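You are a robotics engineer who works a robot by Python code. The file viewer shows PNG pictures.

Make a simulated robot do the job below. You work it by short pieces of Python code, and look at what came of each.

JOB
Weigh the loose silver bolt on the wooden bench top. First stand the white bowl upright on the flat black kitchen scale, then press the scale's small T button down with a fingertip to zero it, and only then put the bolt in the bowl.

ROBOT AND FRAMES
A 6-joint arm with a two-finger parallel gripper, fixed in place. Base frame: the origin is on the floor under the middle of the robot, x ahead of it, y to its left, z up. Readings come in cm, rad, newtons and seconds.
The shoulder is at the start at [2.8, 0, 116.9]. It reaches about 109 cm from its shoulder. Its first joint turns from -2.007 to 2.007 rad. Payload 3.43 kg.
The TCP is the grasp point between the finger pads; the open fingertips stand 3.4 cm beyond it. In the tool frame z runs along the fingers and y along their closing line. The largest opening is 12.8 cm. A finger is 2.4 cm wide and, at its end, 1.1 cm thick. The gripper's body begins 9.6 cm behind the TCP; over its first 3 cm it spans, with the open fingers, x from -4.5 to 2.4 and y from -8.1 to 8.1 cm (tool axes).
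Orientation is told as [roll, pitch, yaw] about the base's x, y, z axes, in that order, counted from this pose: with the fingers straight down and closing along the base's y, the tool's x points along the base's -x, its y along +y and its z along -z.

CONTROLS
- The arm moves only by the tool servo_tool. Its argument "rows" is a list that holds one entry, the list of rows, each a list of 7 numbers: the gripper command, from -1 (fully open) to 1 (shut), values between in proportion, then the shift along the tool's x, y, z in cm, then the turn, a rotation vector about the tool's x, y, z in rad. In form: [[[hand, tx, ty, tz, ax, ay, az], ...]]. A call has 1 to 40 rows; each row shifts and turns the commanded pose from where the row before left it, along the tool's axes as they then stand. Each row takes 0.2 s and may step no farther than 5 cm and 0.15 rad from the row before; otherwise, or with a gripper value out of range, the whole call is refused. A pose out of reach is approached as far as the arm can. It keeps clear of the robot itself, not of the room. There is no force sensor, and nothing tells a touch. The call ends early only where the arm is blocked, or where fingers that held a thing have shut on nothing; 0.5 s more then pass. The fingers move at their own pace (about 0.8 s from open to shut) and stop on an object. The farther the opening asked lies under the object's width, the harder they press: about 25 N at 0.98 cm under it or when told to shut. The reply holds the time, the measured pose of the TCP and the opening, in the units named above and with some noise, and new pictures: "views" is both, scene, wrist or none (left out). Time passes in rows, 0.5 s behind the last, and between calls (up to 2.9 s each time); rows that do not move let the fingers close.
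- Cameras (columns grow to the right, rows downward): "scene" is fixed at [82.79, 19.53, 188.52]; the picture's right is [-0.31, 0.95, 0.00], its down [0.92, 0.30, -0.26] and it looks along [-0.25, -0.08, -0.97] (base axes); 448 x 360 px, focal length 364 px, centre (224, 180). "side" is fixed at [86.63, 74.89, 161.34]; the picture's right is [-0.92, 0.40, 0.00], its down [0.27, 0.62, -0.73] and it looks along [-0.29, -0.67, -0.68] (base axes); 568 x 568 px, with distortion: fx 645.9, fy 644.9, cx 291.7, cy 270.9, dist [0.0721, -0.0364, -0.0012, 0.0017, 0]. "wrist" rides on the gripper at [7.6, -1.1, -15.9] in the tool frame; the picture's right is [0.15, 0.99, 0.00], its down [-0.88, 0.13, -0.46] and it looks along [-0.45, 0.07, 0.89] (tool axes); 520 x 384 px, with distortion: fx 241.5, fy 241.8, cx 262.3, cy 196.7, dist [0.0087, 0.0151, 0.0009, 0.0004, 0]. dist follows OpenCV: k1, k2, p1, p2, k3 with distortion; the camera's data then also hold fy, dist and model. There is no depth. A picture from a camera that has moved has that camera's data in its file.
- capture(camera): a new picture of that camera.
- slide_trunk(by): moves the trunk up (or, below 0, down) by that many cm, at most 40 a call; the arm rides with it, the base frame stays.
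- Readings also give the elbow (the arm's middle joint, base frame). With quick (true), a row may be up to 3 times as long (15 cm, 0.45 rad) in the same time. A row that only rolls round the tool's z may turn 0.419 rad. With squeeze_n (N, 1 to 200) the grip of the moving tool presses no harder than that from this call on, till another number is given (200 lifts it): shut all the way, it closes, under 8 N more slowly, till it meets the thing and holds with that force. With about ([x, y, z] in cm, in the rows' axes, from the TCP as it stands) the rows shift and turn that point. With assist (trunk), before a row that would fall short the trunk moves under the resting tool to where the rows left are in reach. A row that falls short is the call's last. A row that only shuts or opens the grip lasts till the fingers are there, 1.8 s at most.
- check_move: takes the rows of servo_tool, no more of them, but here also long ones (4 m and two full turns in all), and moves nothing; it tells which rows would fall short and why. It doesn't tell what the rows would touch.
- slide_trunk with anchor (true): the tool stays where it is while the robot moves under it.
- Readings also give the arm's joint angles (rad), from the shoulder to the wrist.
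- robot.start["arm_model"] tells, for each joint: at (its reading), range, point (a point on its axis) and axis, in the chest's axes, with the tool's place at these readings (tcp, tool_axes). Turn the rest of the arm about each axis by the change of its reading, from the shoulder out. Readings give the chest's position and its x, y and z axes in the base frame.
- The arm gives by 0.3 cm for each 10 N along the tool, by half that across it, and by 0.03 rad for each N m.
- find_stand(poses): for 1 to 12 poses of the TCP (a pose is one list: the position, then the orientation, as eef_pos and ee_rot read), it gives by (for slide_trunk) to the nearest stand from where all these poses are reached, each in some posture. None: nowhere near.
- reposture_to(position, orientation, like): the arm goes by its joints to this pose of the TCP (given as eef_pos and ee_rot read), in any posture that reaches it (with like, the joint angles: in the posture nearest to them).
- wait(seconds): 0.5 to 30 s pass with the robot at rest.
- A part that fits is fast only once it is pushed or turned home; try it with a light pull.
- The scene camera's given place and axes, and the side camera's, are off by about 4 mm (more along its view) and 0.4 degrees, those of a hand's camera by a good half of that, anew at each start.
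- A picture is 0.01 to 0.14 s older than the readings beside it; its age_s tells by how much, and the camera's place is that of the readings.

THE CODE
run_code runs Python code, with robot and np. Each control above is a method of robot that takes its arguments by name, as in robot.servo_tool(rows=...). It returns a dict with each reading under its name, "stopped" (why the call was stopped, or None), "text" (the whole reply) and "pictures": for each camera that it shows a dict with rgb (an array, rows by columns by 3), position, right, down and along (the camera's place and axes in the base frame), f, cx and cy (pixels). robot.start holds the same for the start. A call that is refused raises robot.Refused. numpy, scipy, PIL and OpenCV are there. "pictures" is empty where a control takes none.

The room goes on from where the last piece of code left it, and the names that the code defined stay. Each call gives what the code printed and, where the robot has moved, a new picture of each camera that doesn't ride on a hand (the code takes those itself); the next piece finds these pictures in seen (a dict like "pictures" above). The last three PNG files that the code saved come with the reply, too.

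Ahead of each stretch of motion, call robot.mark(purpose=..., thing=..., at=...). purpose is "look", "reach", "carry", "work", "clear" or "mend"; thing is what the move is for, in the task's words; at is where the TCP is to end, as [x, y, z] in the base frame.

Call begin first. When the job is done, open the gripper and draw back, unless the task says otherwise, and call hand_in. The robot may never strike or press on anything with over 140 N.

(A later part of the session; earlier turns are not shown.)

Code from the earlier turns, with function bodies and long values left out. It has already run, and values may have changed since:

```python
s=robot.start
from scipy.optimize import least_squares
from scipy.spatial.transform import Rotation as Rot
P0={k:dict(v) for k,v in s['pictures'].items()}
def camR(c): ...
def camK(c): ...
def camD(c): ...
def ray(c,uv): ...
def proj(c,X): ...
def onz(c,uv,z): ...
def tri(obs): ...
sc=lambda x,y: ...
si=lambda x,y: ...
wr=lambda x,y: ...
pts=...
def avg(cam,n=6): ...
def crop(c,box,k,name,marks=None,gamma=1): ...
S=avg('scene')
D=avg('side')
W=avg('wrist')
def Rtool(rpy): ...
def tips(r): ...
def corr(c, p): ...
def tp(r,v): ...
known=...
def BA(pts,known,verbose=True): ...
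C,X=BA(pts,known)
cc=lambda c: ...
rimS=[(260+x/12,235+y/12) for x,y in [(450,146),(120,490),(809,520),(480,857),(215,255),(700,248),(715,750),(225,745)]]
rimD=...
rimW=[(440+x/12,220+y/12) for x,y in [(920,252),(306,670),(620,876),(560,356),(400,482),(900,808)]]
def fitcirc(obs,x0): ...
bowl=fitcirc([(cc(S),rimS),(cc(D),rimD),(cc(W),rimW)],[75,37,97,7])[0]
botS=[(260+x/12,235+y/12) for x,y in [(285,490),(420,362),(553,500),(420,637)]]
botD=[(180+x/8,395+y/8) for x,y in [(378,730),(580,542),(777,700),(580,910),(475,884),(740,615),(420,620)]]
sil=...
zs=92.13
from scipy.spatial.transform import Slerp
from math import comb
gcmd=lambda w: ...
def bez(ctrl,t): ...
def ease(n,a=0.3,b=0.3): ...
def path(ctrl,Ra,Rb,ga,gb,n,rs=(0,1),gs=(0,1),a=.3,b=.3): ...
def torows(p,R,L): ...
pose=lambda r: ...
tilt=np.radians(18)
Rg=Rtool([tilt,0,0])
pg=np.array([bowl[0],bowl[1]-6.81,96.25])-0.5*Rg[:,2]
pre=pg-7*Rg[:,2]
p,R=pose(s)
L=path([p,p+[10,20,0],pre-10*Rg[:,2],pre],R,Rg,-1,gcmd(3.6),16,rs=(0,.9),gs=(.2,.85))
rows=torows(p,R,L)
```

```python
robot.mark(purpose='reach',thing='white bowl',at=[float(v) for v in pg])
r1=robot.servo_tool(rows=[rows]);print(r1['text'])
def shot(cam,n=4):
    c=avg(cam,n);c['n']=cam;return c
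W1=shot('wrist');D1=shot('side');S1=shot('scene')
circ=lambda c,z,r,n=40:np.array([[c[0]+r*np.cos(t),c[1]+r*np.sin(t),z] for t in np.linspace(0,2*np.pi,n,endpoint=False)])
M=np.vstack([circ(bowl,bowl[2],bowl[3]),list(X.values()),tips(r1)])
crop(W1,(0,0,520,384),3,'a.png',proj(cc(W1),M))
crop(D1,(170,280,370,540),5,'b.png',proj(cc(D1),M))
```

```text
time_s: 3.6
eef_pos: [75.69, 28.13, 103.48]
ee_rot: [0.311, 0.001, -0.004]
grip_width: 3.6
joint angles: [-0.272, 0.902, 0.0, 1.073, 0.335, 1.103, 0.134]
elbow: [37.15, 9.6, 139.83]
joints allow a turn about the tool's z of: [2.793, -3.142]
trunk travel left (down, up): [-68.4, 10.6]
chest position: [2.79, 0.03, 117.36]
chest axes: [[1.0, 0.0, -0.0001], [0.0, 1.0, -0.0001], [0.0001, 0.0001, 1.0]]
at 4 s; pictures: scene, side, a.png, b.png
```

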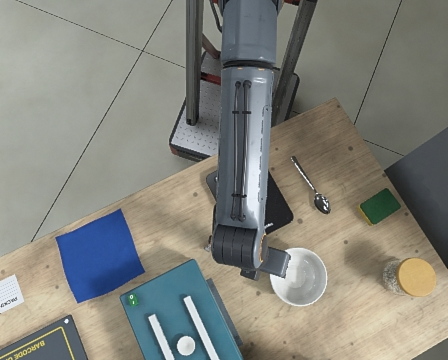

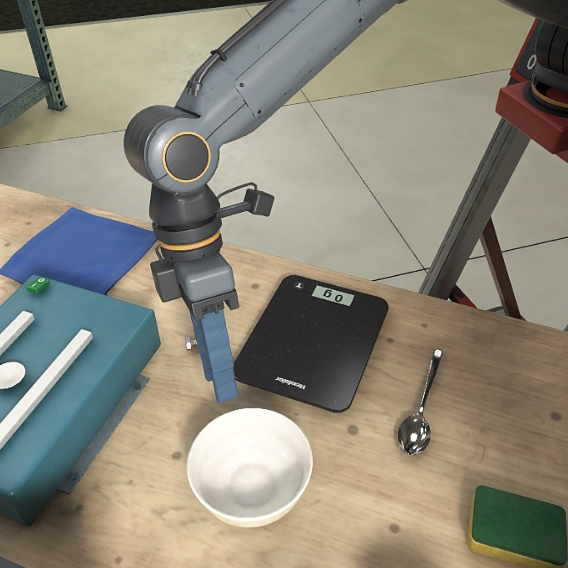

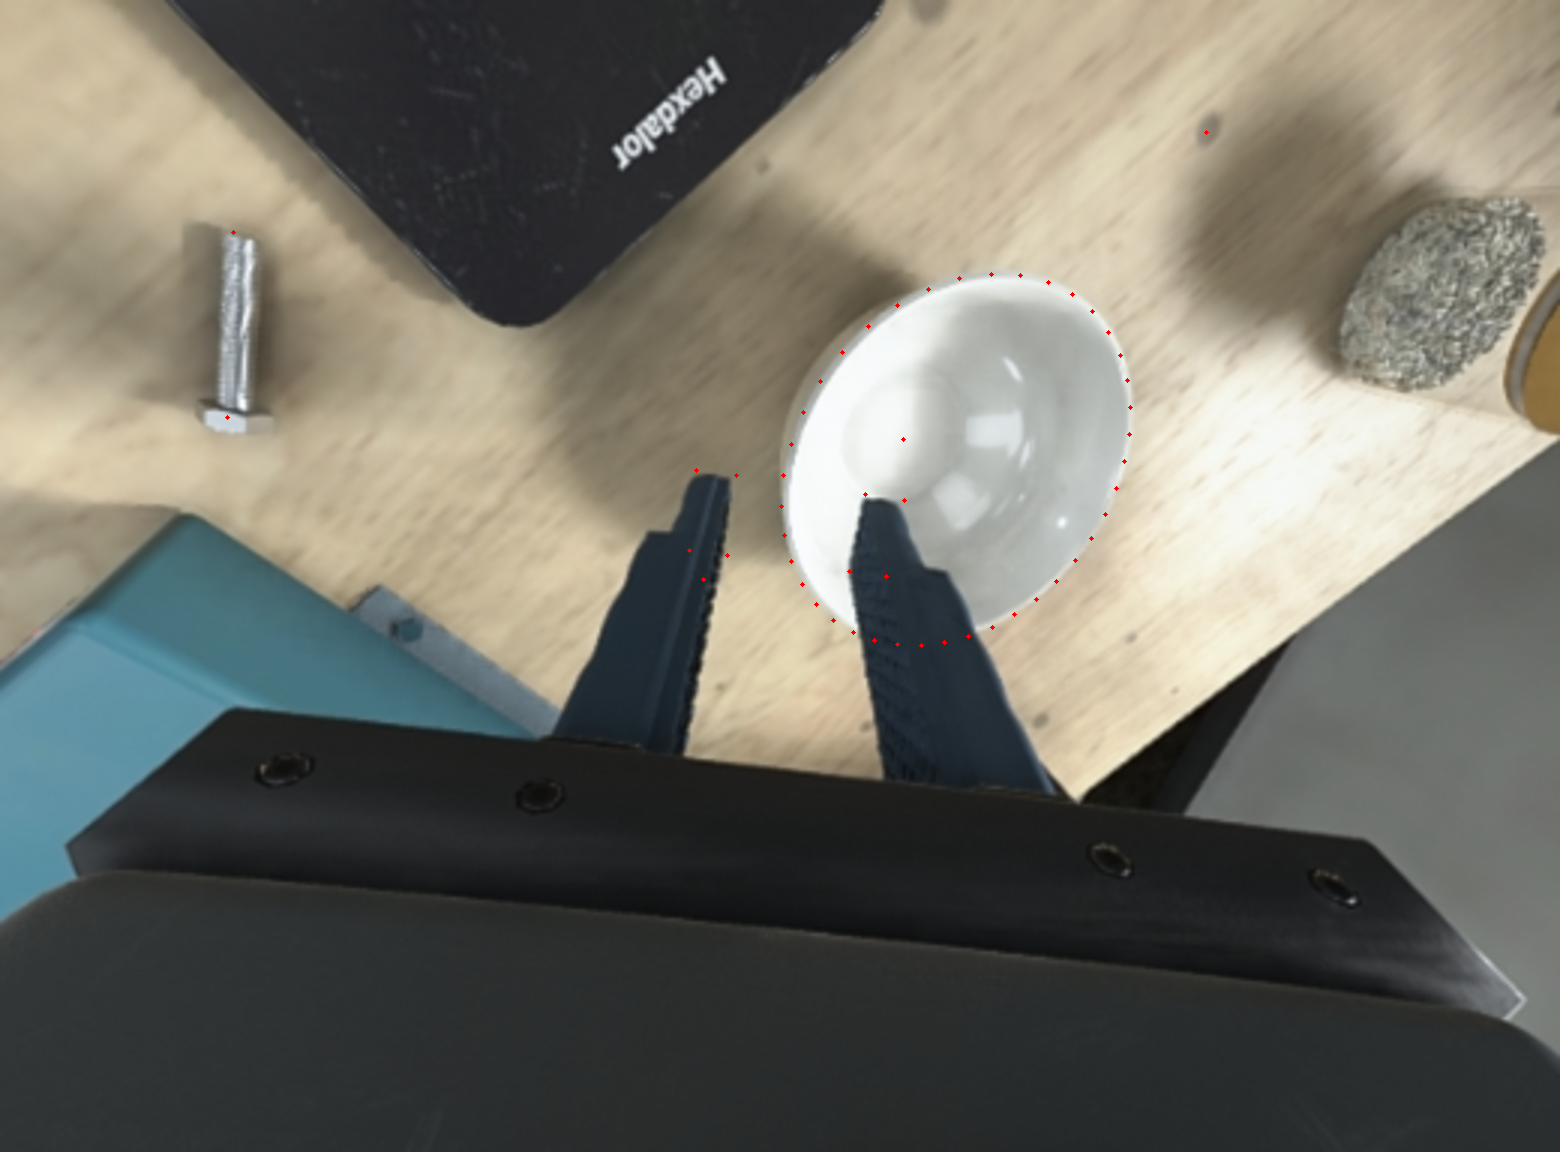

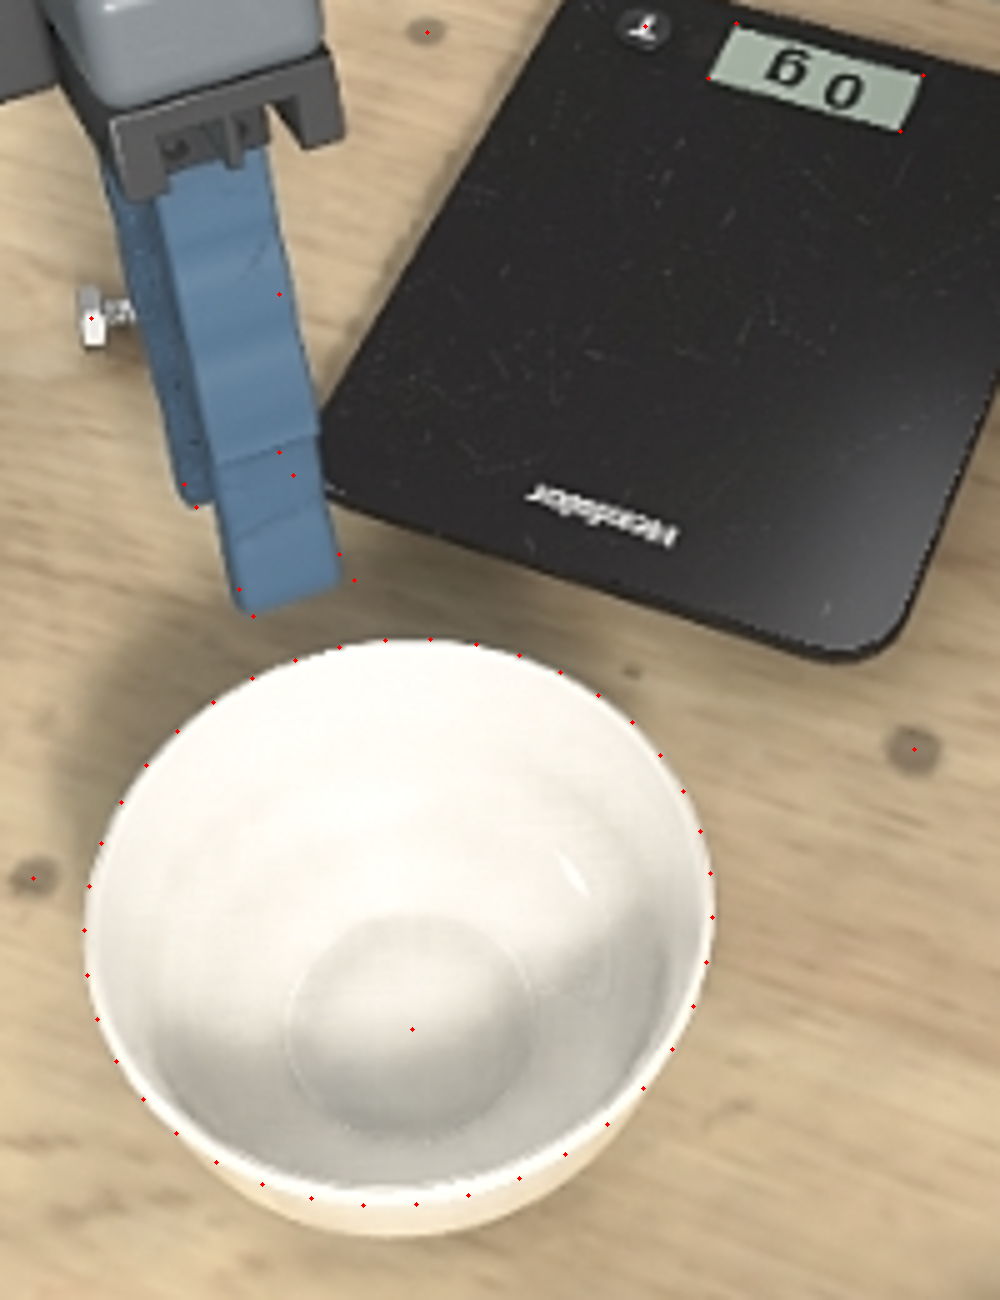

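```python
w3=lambda x,y:(x/3,y/3)
pts['knot6'].append((W1,w3(1209,129)))
pts['bolthead'].append((W1,w3(235,417)))
pts['bolttip'].append((W1,w3(240,234)))
pts['bowlbottom'].append((W1,w3(905,438)))
pts['knot7']=[(S,sc(700,689)),(D,(180+931/8,395+153/8)),(W1,w3(762,166))]
known+=[(W1,w3(725,517),tp(r1,[0,-1.8,3.4]),0.8),(W1,w3(857,535),tp(r1,[0,1.8,3.4]),0.8),(D1,(170+294/5,280+599/5),tp(r1,[0,2.7,3.4]),0.9)]
C,X=BA(pts,known)
rimW1=[w3(*u) for u in [(786,490),(1133,410),(1005,275),(1100,525),(815,600),(1085,300),(880,321)]]
bowl,e=fitcirc([(cc(S),rimS),(cc(D),rimD),(cc(W),rimW),(cc(W1),rimW1)],[75,37,97,7]);print(bowl,e)
for i in range(3):
    c=robot.capture(camera='wrist');print(c.keys(),c['pictures']['wrist']['position'])
print(tp(r1,[7.6,-1.1,-15.9]),r1['pictures'].keys())
print(Rtool(r1['ee_rot']).T@(W1['position']-r1['eef_pos']),Rtool(s['ee_rot']).T@(W['position']-s['eef_pos']))
```

```text
cost 19.434813296302636 68 bench 90.36234560448514 0.10519886128527373 scale 92.23496128963662 0.09826565320906955
scene [ 0.2  -0.39  0.23] [-0.47 -0.27  0.21]
side [-0.02 -0.11  0.36] [-0.11  0.09 -0.08]
wrist [-0.13 -0.08  0.06] [ 0.01 -0.11  0.04]
T [57.36  9.97 92.43] [0.07 0.07 0.11]
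knot1 [62.84  5.47 90.36] [0.07 0.07 0.11]
knot2 [49.03 23.71 90.36] [0.08 0.08 0.11]
knot3 [43.02 23.14 90.36] [0.08 0.08 0.11]
knot4 [60.96 34.85 90.36] [0.07 0.07 0.11]
knot5 [82.46 29.43 90.36] [0.07 0.07 0.11]
knot6 [62.62 47.97 90.37] [0.06 0.08 0.11]
lcd1 [54.65 10.79 92.23] [0.07 0.07 0.1 ]
lcd2 [50.47 15.08 92.24] [0.07 0.07 0.1 ]
lcd3 [52.17 16.88 92.24] [0.07 0.07 0.1 ]
lcd4 [56.45 12.6  92.23] [0.07 0.07 0.1 ]
bolthead [76.09 13.59 91.41] [0.08 0.11 0.22]
bolttip [70.84 14.52 90.99] [0.07 0.11 0.25]
bowlbottom [75.5  37.26 91.06] [0.08 0.09 0.16]
knot7 [66.59 29.86 90.36] [0.05 0.05 0.11]
[ 0.8  0.6 -2.  -0.5  0.1  0.1 -0.4 -0.4 -0.4 -0.5  0.1 -0.4  2.2 -0.1
 -0.6 -0.3  0.4 -0.9]
[75.50549358 37.14836114 96.40552097  6.97566993] [ 0.02  0.09 -0.01  0.04 -0.11  0.11 -0.12  0.1  -0.01 -0.04  0.07 -0.02
 -0.05  0.02  0.   -0.02 -0.06 -0.04  0.08 -0.02  0.17  0.07 -0.03 -0.05
 -0.05  0.01 -0.07 -0.05  0.03  0.03 -0.07]
dict_keys(['stopped', 'text', 'taken', 'pictures']) [ 68.1   22.13 118.21]
dict_keys(['stopped', 'text', 'taken', 'pictures']) [ 68.1   22.13 118.21]
dict_keys(['stopped', 'text', 'taken', 'pictures']) [ 68.1   22.13 118.21]
[ 68.08121396  22.24758517 118.28822646] dict_keys([])
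[  7.58066556  -1.23580418 -15.86150364] [  7.65396617  -1.11       -16.03766198]
at 4 s; pictures: none, as the robot has not moved
```

```python
pg=np.array([bowl[0],bowl[1]-6.80,96.38])-0.5*Rg[:,2]
p,R=pose(r1);p=np.array([75.70,28.07,103.44])
L=path([p,pg],R,Rg,gcmd(3.6),gcmd(2.0),6,gs=(.4,1),a=.4,b=.5)
rows=torows(p,R,L)+[[1,0,0,0,0,0,0]]
robot.mark(purpose='reach',thing='white bowl',at=[float(v) for v in pg])
r2=robot.servo_tool(rows=[rows]);print(r2['text'],pg)
W2=shot('wrist');D2=shot('side')
M=np.vstack([circ(bowl,bowl[2],bowl[3]),list(X.values()),tips(r2)])
crop(W2,(0,0,520,384),3,'a.png',proj(cc(W2),M))
crop(D2,(170,280,370,540),5,'b.png',proj(cc(D2),M))
```

```text
time_s: 6.1
eef_pos: [75.33, 30.08, 96.75]
ee_rot: [0.317, 0.002, 0.003]
grip_width: 0.48
joint angles: [-0.297, 0.981, 0.0, 1.094, 0.363, 1.005, 0.106]
elbow: [38.38, 11.14, 136.79]
joints allow a turn about the tool's z of: [2.793, -2.967]
trunk travel left (down, up): [-68.4, 10.6]
chest position: [2.78, 0.03, 117.36]
chest axes: [[1.0, 0.0001, 0.0001], [-0.0001, 1.0, -0.0001], [-0.0001, 0.0001, 1.0]] [75.50549358 30.19385264 96.85552826]
at 6 s; pictures: scene, side, a.png, b.png
```

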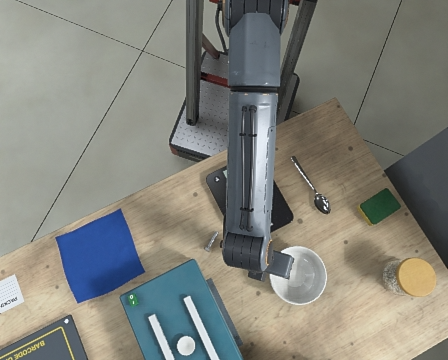

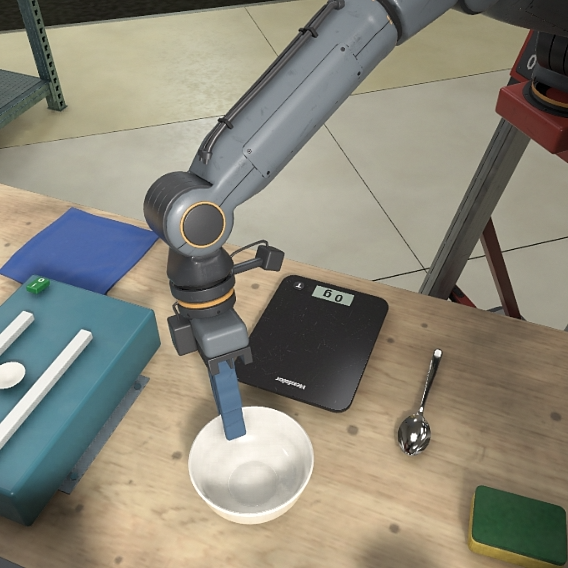

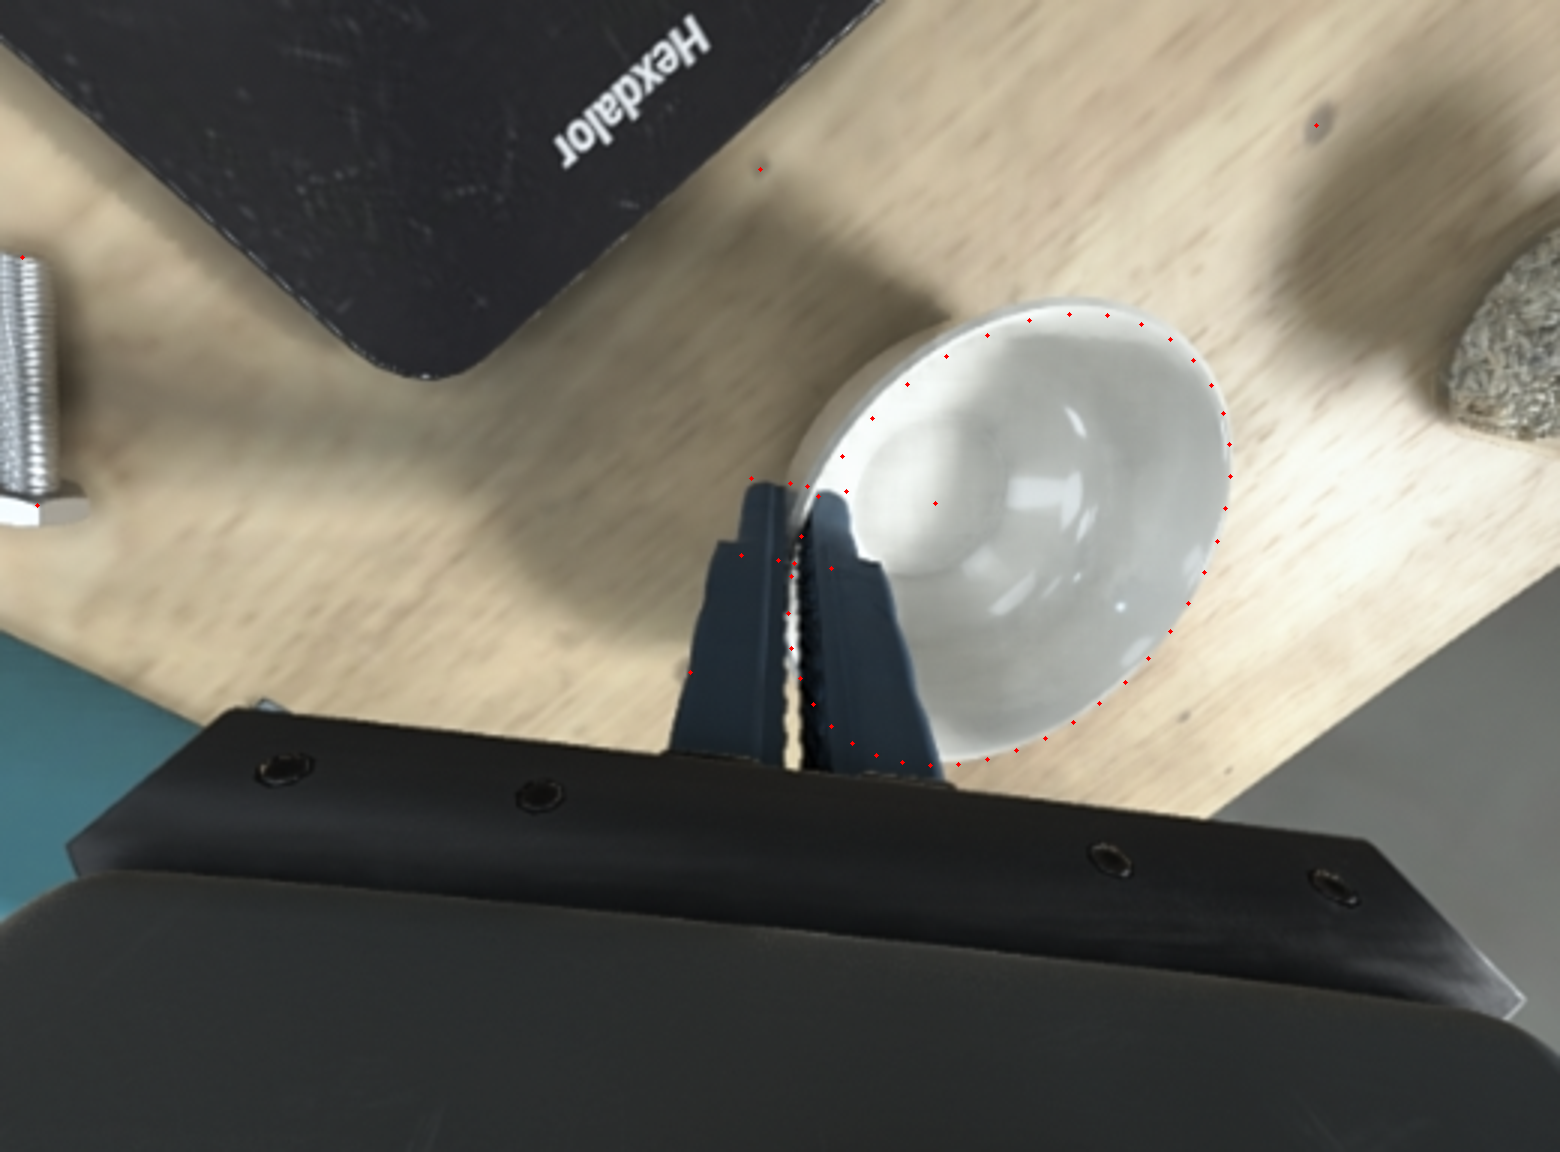

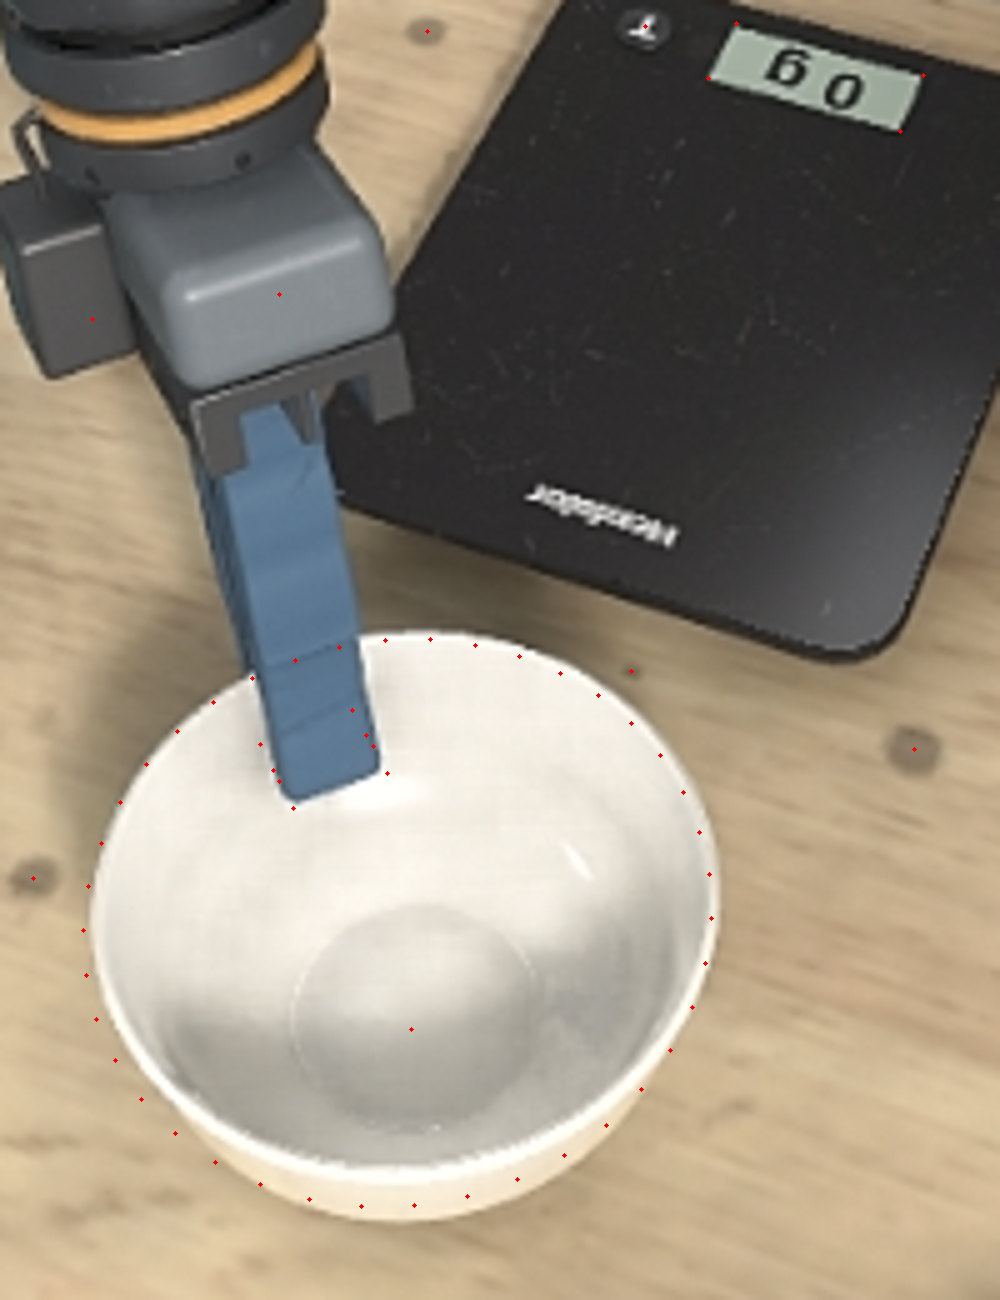

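```python
def fit3(obs,x0,r=6.98):
    def f(x):
        n=np.array([x[3],x[4],1.]);n/=np.linalg.norm(n);e=[]
        for c,L in obs:
            for uv in L:
                o,d=ray(c,uv);q=o+d*((x[:3]-o)@n)/(d@n);e.append(np.linalg.norm(q-x[:3])-r)
        return e
    o=least_squares(f,x0);return o.x,np.round(o.fun,2)
d5=lambda x,y:(170+x/5,280+y/5)
b2,e=fit3([(cc(W2),[w3(*u) for u in [(1075,297),(1232,465),(1150,655),(980,758),(950,331),(860,417),(810,492),(1180,338)]]),
 (cc(D2),[d5(*u) for u in [(430,631),(90,915),(720,890),(400,1183),(600,680),(170,740),(160,1090),(640,1085)]])],[75.5,37,96.5,0,0])
print(b2,np.degrees(b2[3:]),e)
def apply(p,R,rows):
    for r in rows: p=p+R@np.array(r[1:4]);R=R@Rot.from_rotvec(r[4:]).as_matrix()
    return p,R
cp,cR=np.array([75.38,30.08,96.78]),Rtool([0.316,0.001,0.002])
n=np.array([b2[3],b2[4],1.]);n/=np.linalg.norm(n)
foot=b2[:3]-n*6.04; foot_t=cR.T@(foot-cp);print(foot,foot_t)
a_=np.array([.7071,.7071,0]);b_=np.array([-.7071,.7071,0])
E={k:np.array([onz(cc(S),sc(*u),92.23) for u in uvs]) for k,uvs in dict(left=[(285,385),(465,730)],right=[(612,225),(797,560)],front=[(300,323),(550,200)],back=[(525,750),(780,615)]).items()}
print(E['left']@b_,E['right']@b_,E['front']@a_,E['back']@a_,X['T']@a_,X['lcd3']@a_)
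```

```text
[ 7.51992122e+01  3.69546492e+01  9.64806380e+01 -1.59693424e-02
 -1.31496383e-02] [-0.91497592 -0.75341878] [ 0.03 -0.01 -0.02 -0.    0.09 -0.11 -0.05 -0.07 -0.03  0.07 -0.   -0.09
  0.04 -0.09 -0.01 -0.01]
[75.29564638 37.03405603 90.44192994] [0.06410725 4.640196   8.18545138]
[-36.44523905 -36.31257461] [-19.4906083  -19.64455171] [45.32975687 45.22775985] [67.1091587  66.98943989] 47.60733301287494 48.83079361121836
at 6 s; pictures: none, as the robot has not moved
```

```python
tgt=58.1*a_-27.9*b_+[0,0,92.235]
Rp=Rtool([0.305,0.004,0.0])
pp=tgt-Rp@foot_t
hov=pp+[0,0,1.5]
L=path([cp,cp+[0,0,8],hov+[0,0,6],hov],cR,Rp,1,1,13,rs=(.15,.85),a=.35,b=.4)
rows=torows(cp,cR,L);print(np.round([l[0] for l in L],1))
robot.mark(purpose='carry',thing='white bowl',at=[float(v) for v in pp])
r3=robot.servo_tool(rows=[rows]);print(r3['text'],hov);cp,cR=apply(cp,cR,rows)
W3=shot('wrist');D3=shot('side');S3=shot('scene')
def held(r,ref=(np.array([75.38,30.08,96.78]),Rtool([0.316,0.001,0.002]))):
    Q=circ(b2,b2[2],6.98);Q[:,2]-=(Q[:,:2]-b2[:2])@b2[3:]
    p,R=pose(r);return p+(Q-ref[0])@ref[1]@R.T
M=np.vstack([held(r3),list(X.values()),tips(r3)])
crop(W3,(0,0,520,384),3,'a.png',proj(cc(W3),M))
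crop(D3,(210,230,410,430),6,'b.png',proj(cc(D3),M))
crop(S3,(190,140,310,260),9,'c.png',proj(cc(S3),M))
```

```text
[[ 75.4  30.1  97.3]
 [ 75.1  29.8  98.6]
 [ 74.3  28.9 100.2]
 [ 72.9  27.4 101.7]
 [ 71.2  25.5 102.8]
 [ 69.3  23.6 103.5]
 [ 67.5  21.6 103.8]
 [ 65.6  19.6 103.8]
 [ 63.8  17.6 103.5]
 [ 62.3  15.9 102.8]
 [ 61.3  14.9 101.6]
 [ 60.9  14.5 100.6]
 [ 60.9  14.5 100.1]]
time_s: 9.1
eef_pos: [60.86, 14.26, 100.06]
ee_rot: [0.306, 0.002, 0.003]
grip_width: 0.48
joint angles: [-0.113, 0.564, 0.0, 1.787, 0.429, 0.806, -0.19]
elbow: [28.63, 3.03, 150.0]
joints allow a turn about the tool's z of: [3.142, -2.793]
trunk travel left (down, up): [-68.4, 10.6]
chest position: [2.79, 0.03, 117.36]
chest axes: [[1.0, 0.0, 0.0], [0.0, 1.0, -0.0001], [0.0, 0.0001, 1.0]] [ 60.90036366  14.470348   100.14894092]
at 9 s; pictures: scene, side, a.png, b.png, c.png
```

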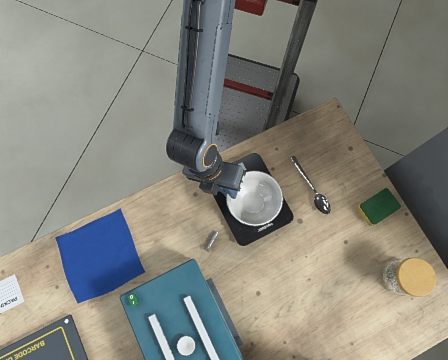

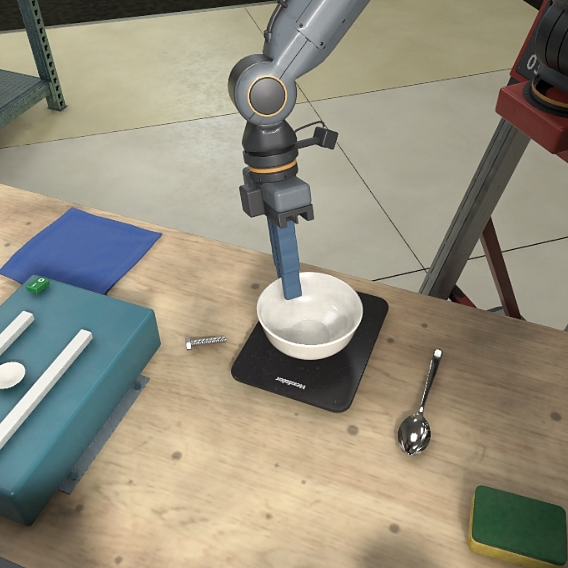

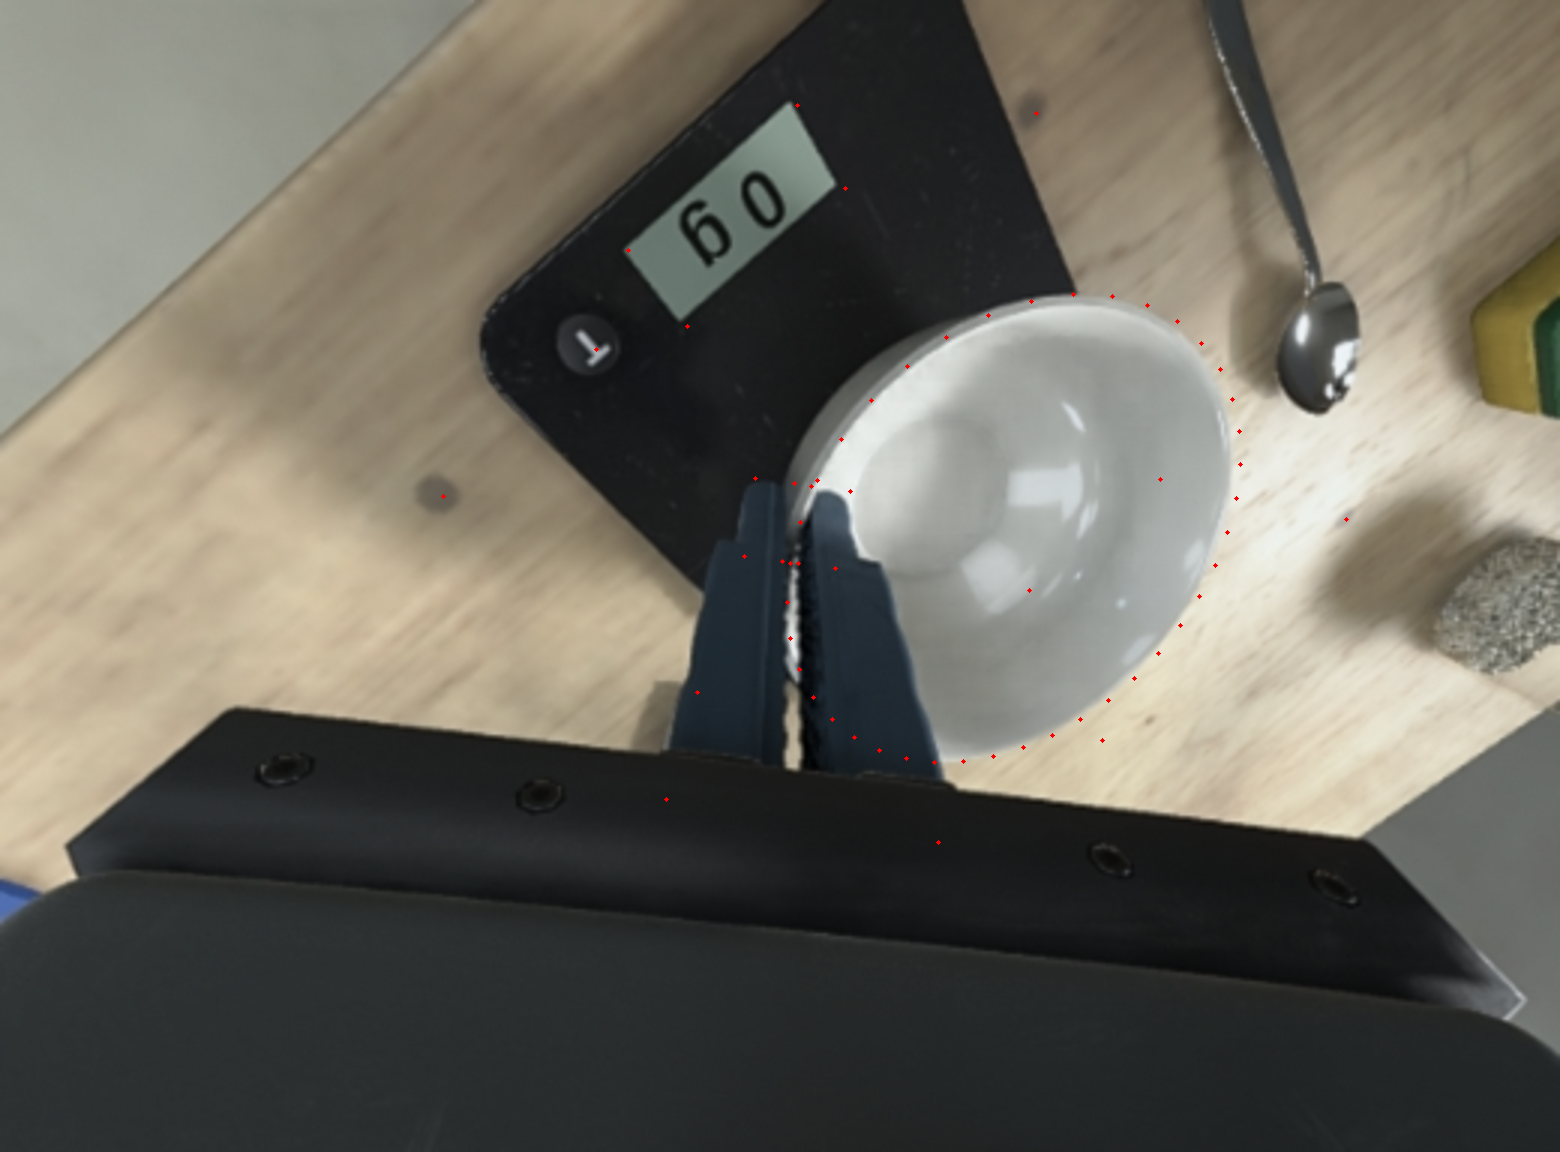

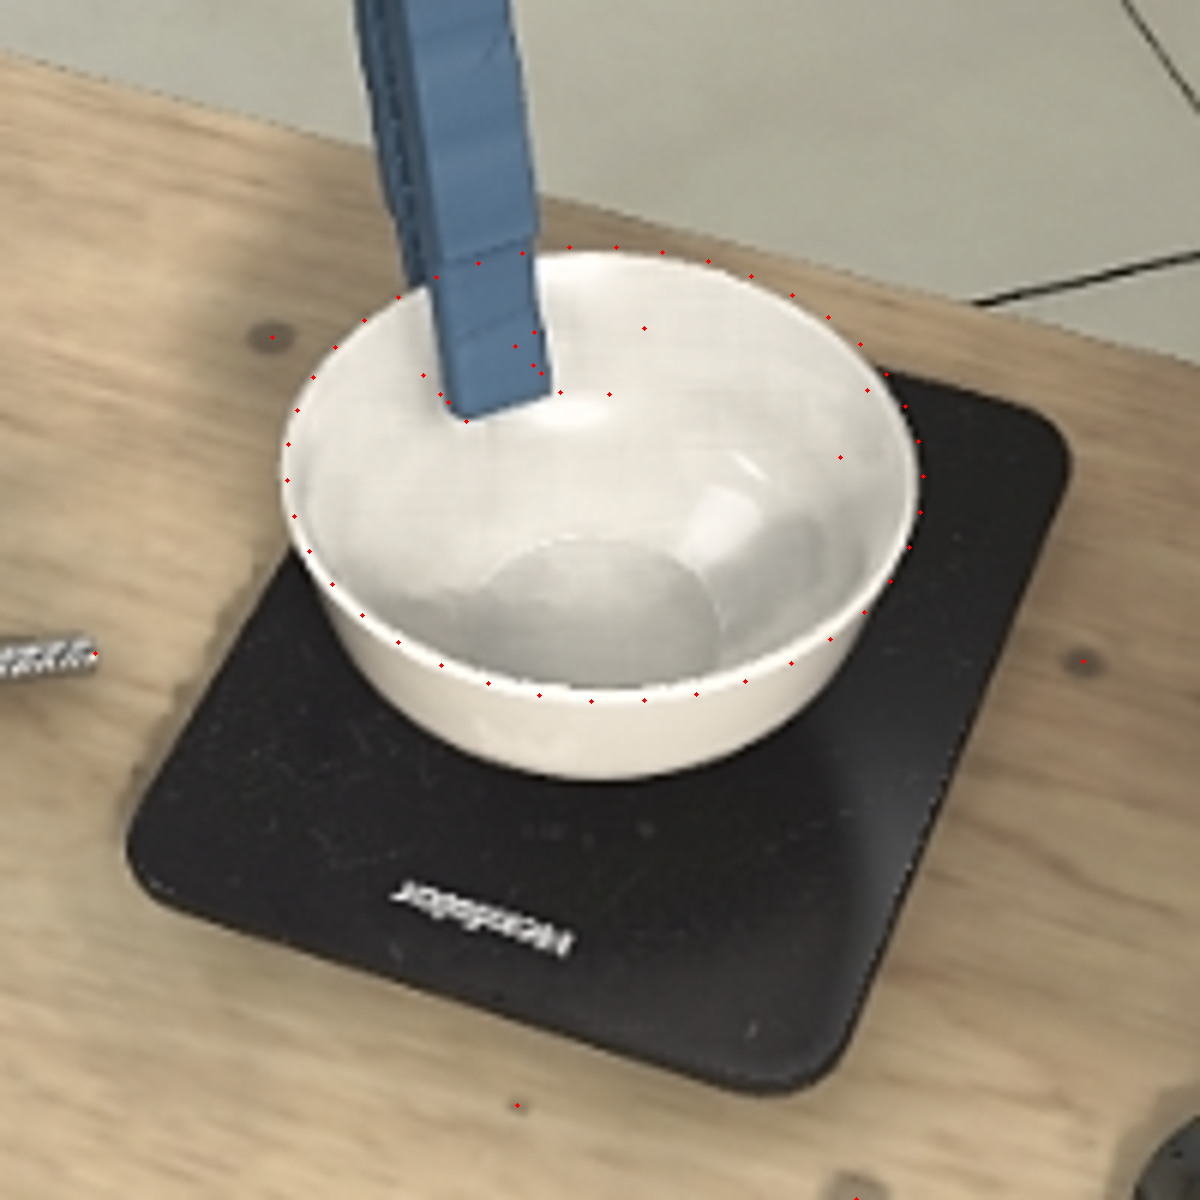

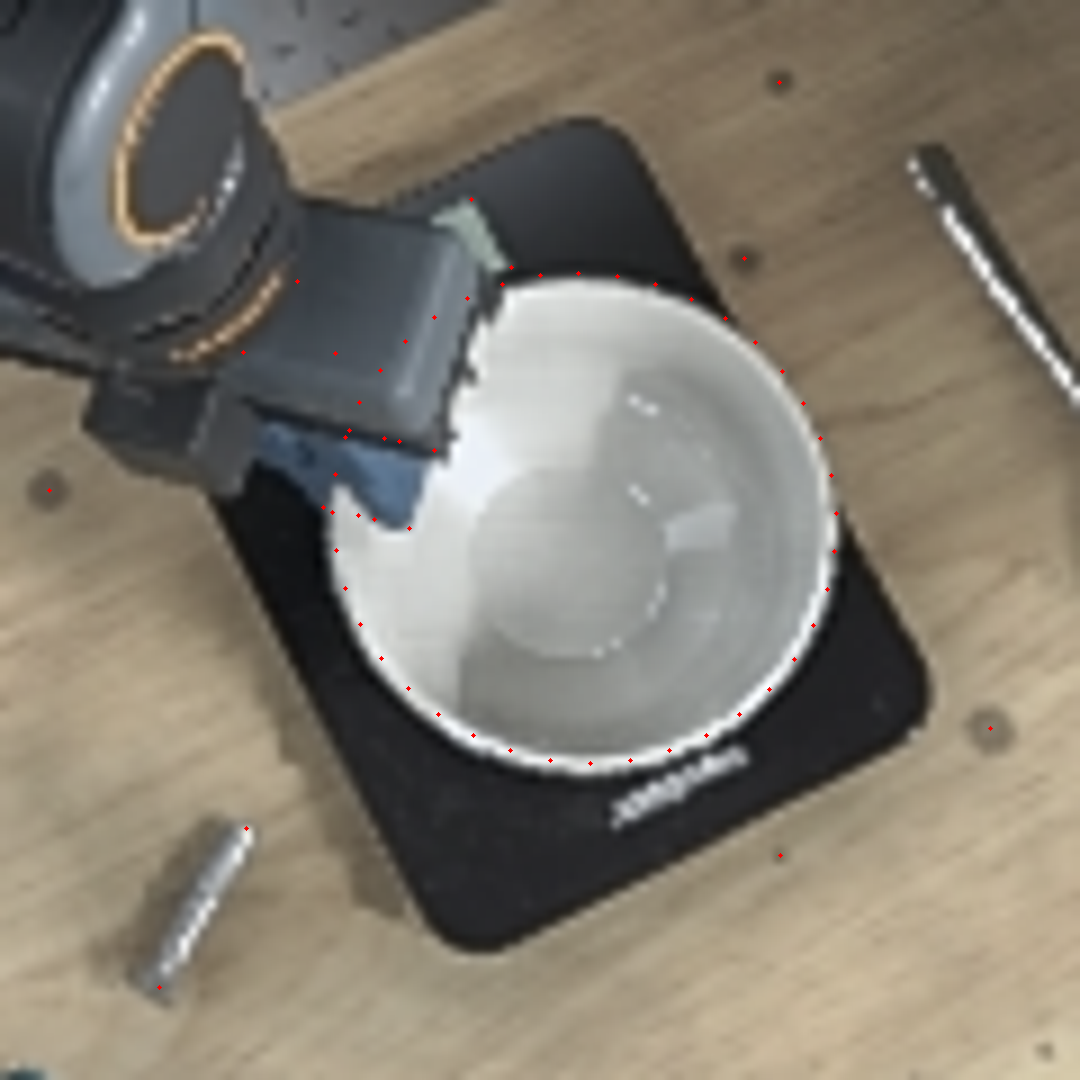

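```python
L=path([cp,cp+[0,0,-1.5]],cR,cR,1,1,4,a=.3,b=.7)
rows=torows(cp,cR,L)
r4=robot.servo_tool(rows=[rows]);print(r4['text']);cp,cR=apply(cp,cR,rows)
W4=shot('wrist')
M=np.vstack([held(r4),list(X.values()),tips(r4)])
crop(W4,(0,0,520,384),3,'a.png',proj(cc(W4),M))
crop(W3,(150,20,290,140),9,'b.png',gamma=.6)
crop(D,(280,270,360,320),15,'c.png',gamma=.6)
```

```text
time_s: 10.3
eef_pos: [60.83, 14.44, 98.59]
ee_rot: [0.31, 0.004, 0.003]
grip_width: 0.48
joint angles: [-0.113, 0.585, 0.0, 1.796, 0.447, 0.78, -0.209]
elbow: [29.21, 2.89, 149.82]
joints allow a turn about the tool's z of: [3.142, -2.793]
trunk travel left (down, up): [-68.4, 10.6]
chest position: [2.79, 0.02, 117.36]
chest axes: [[1.0, 0.0, 0.0], [0.0, 1.0, 0.0], [0.0, 0.0, 1.0]]
at 10 s; pictures: scene, side, a.png, b.png, c.png
```

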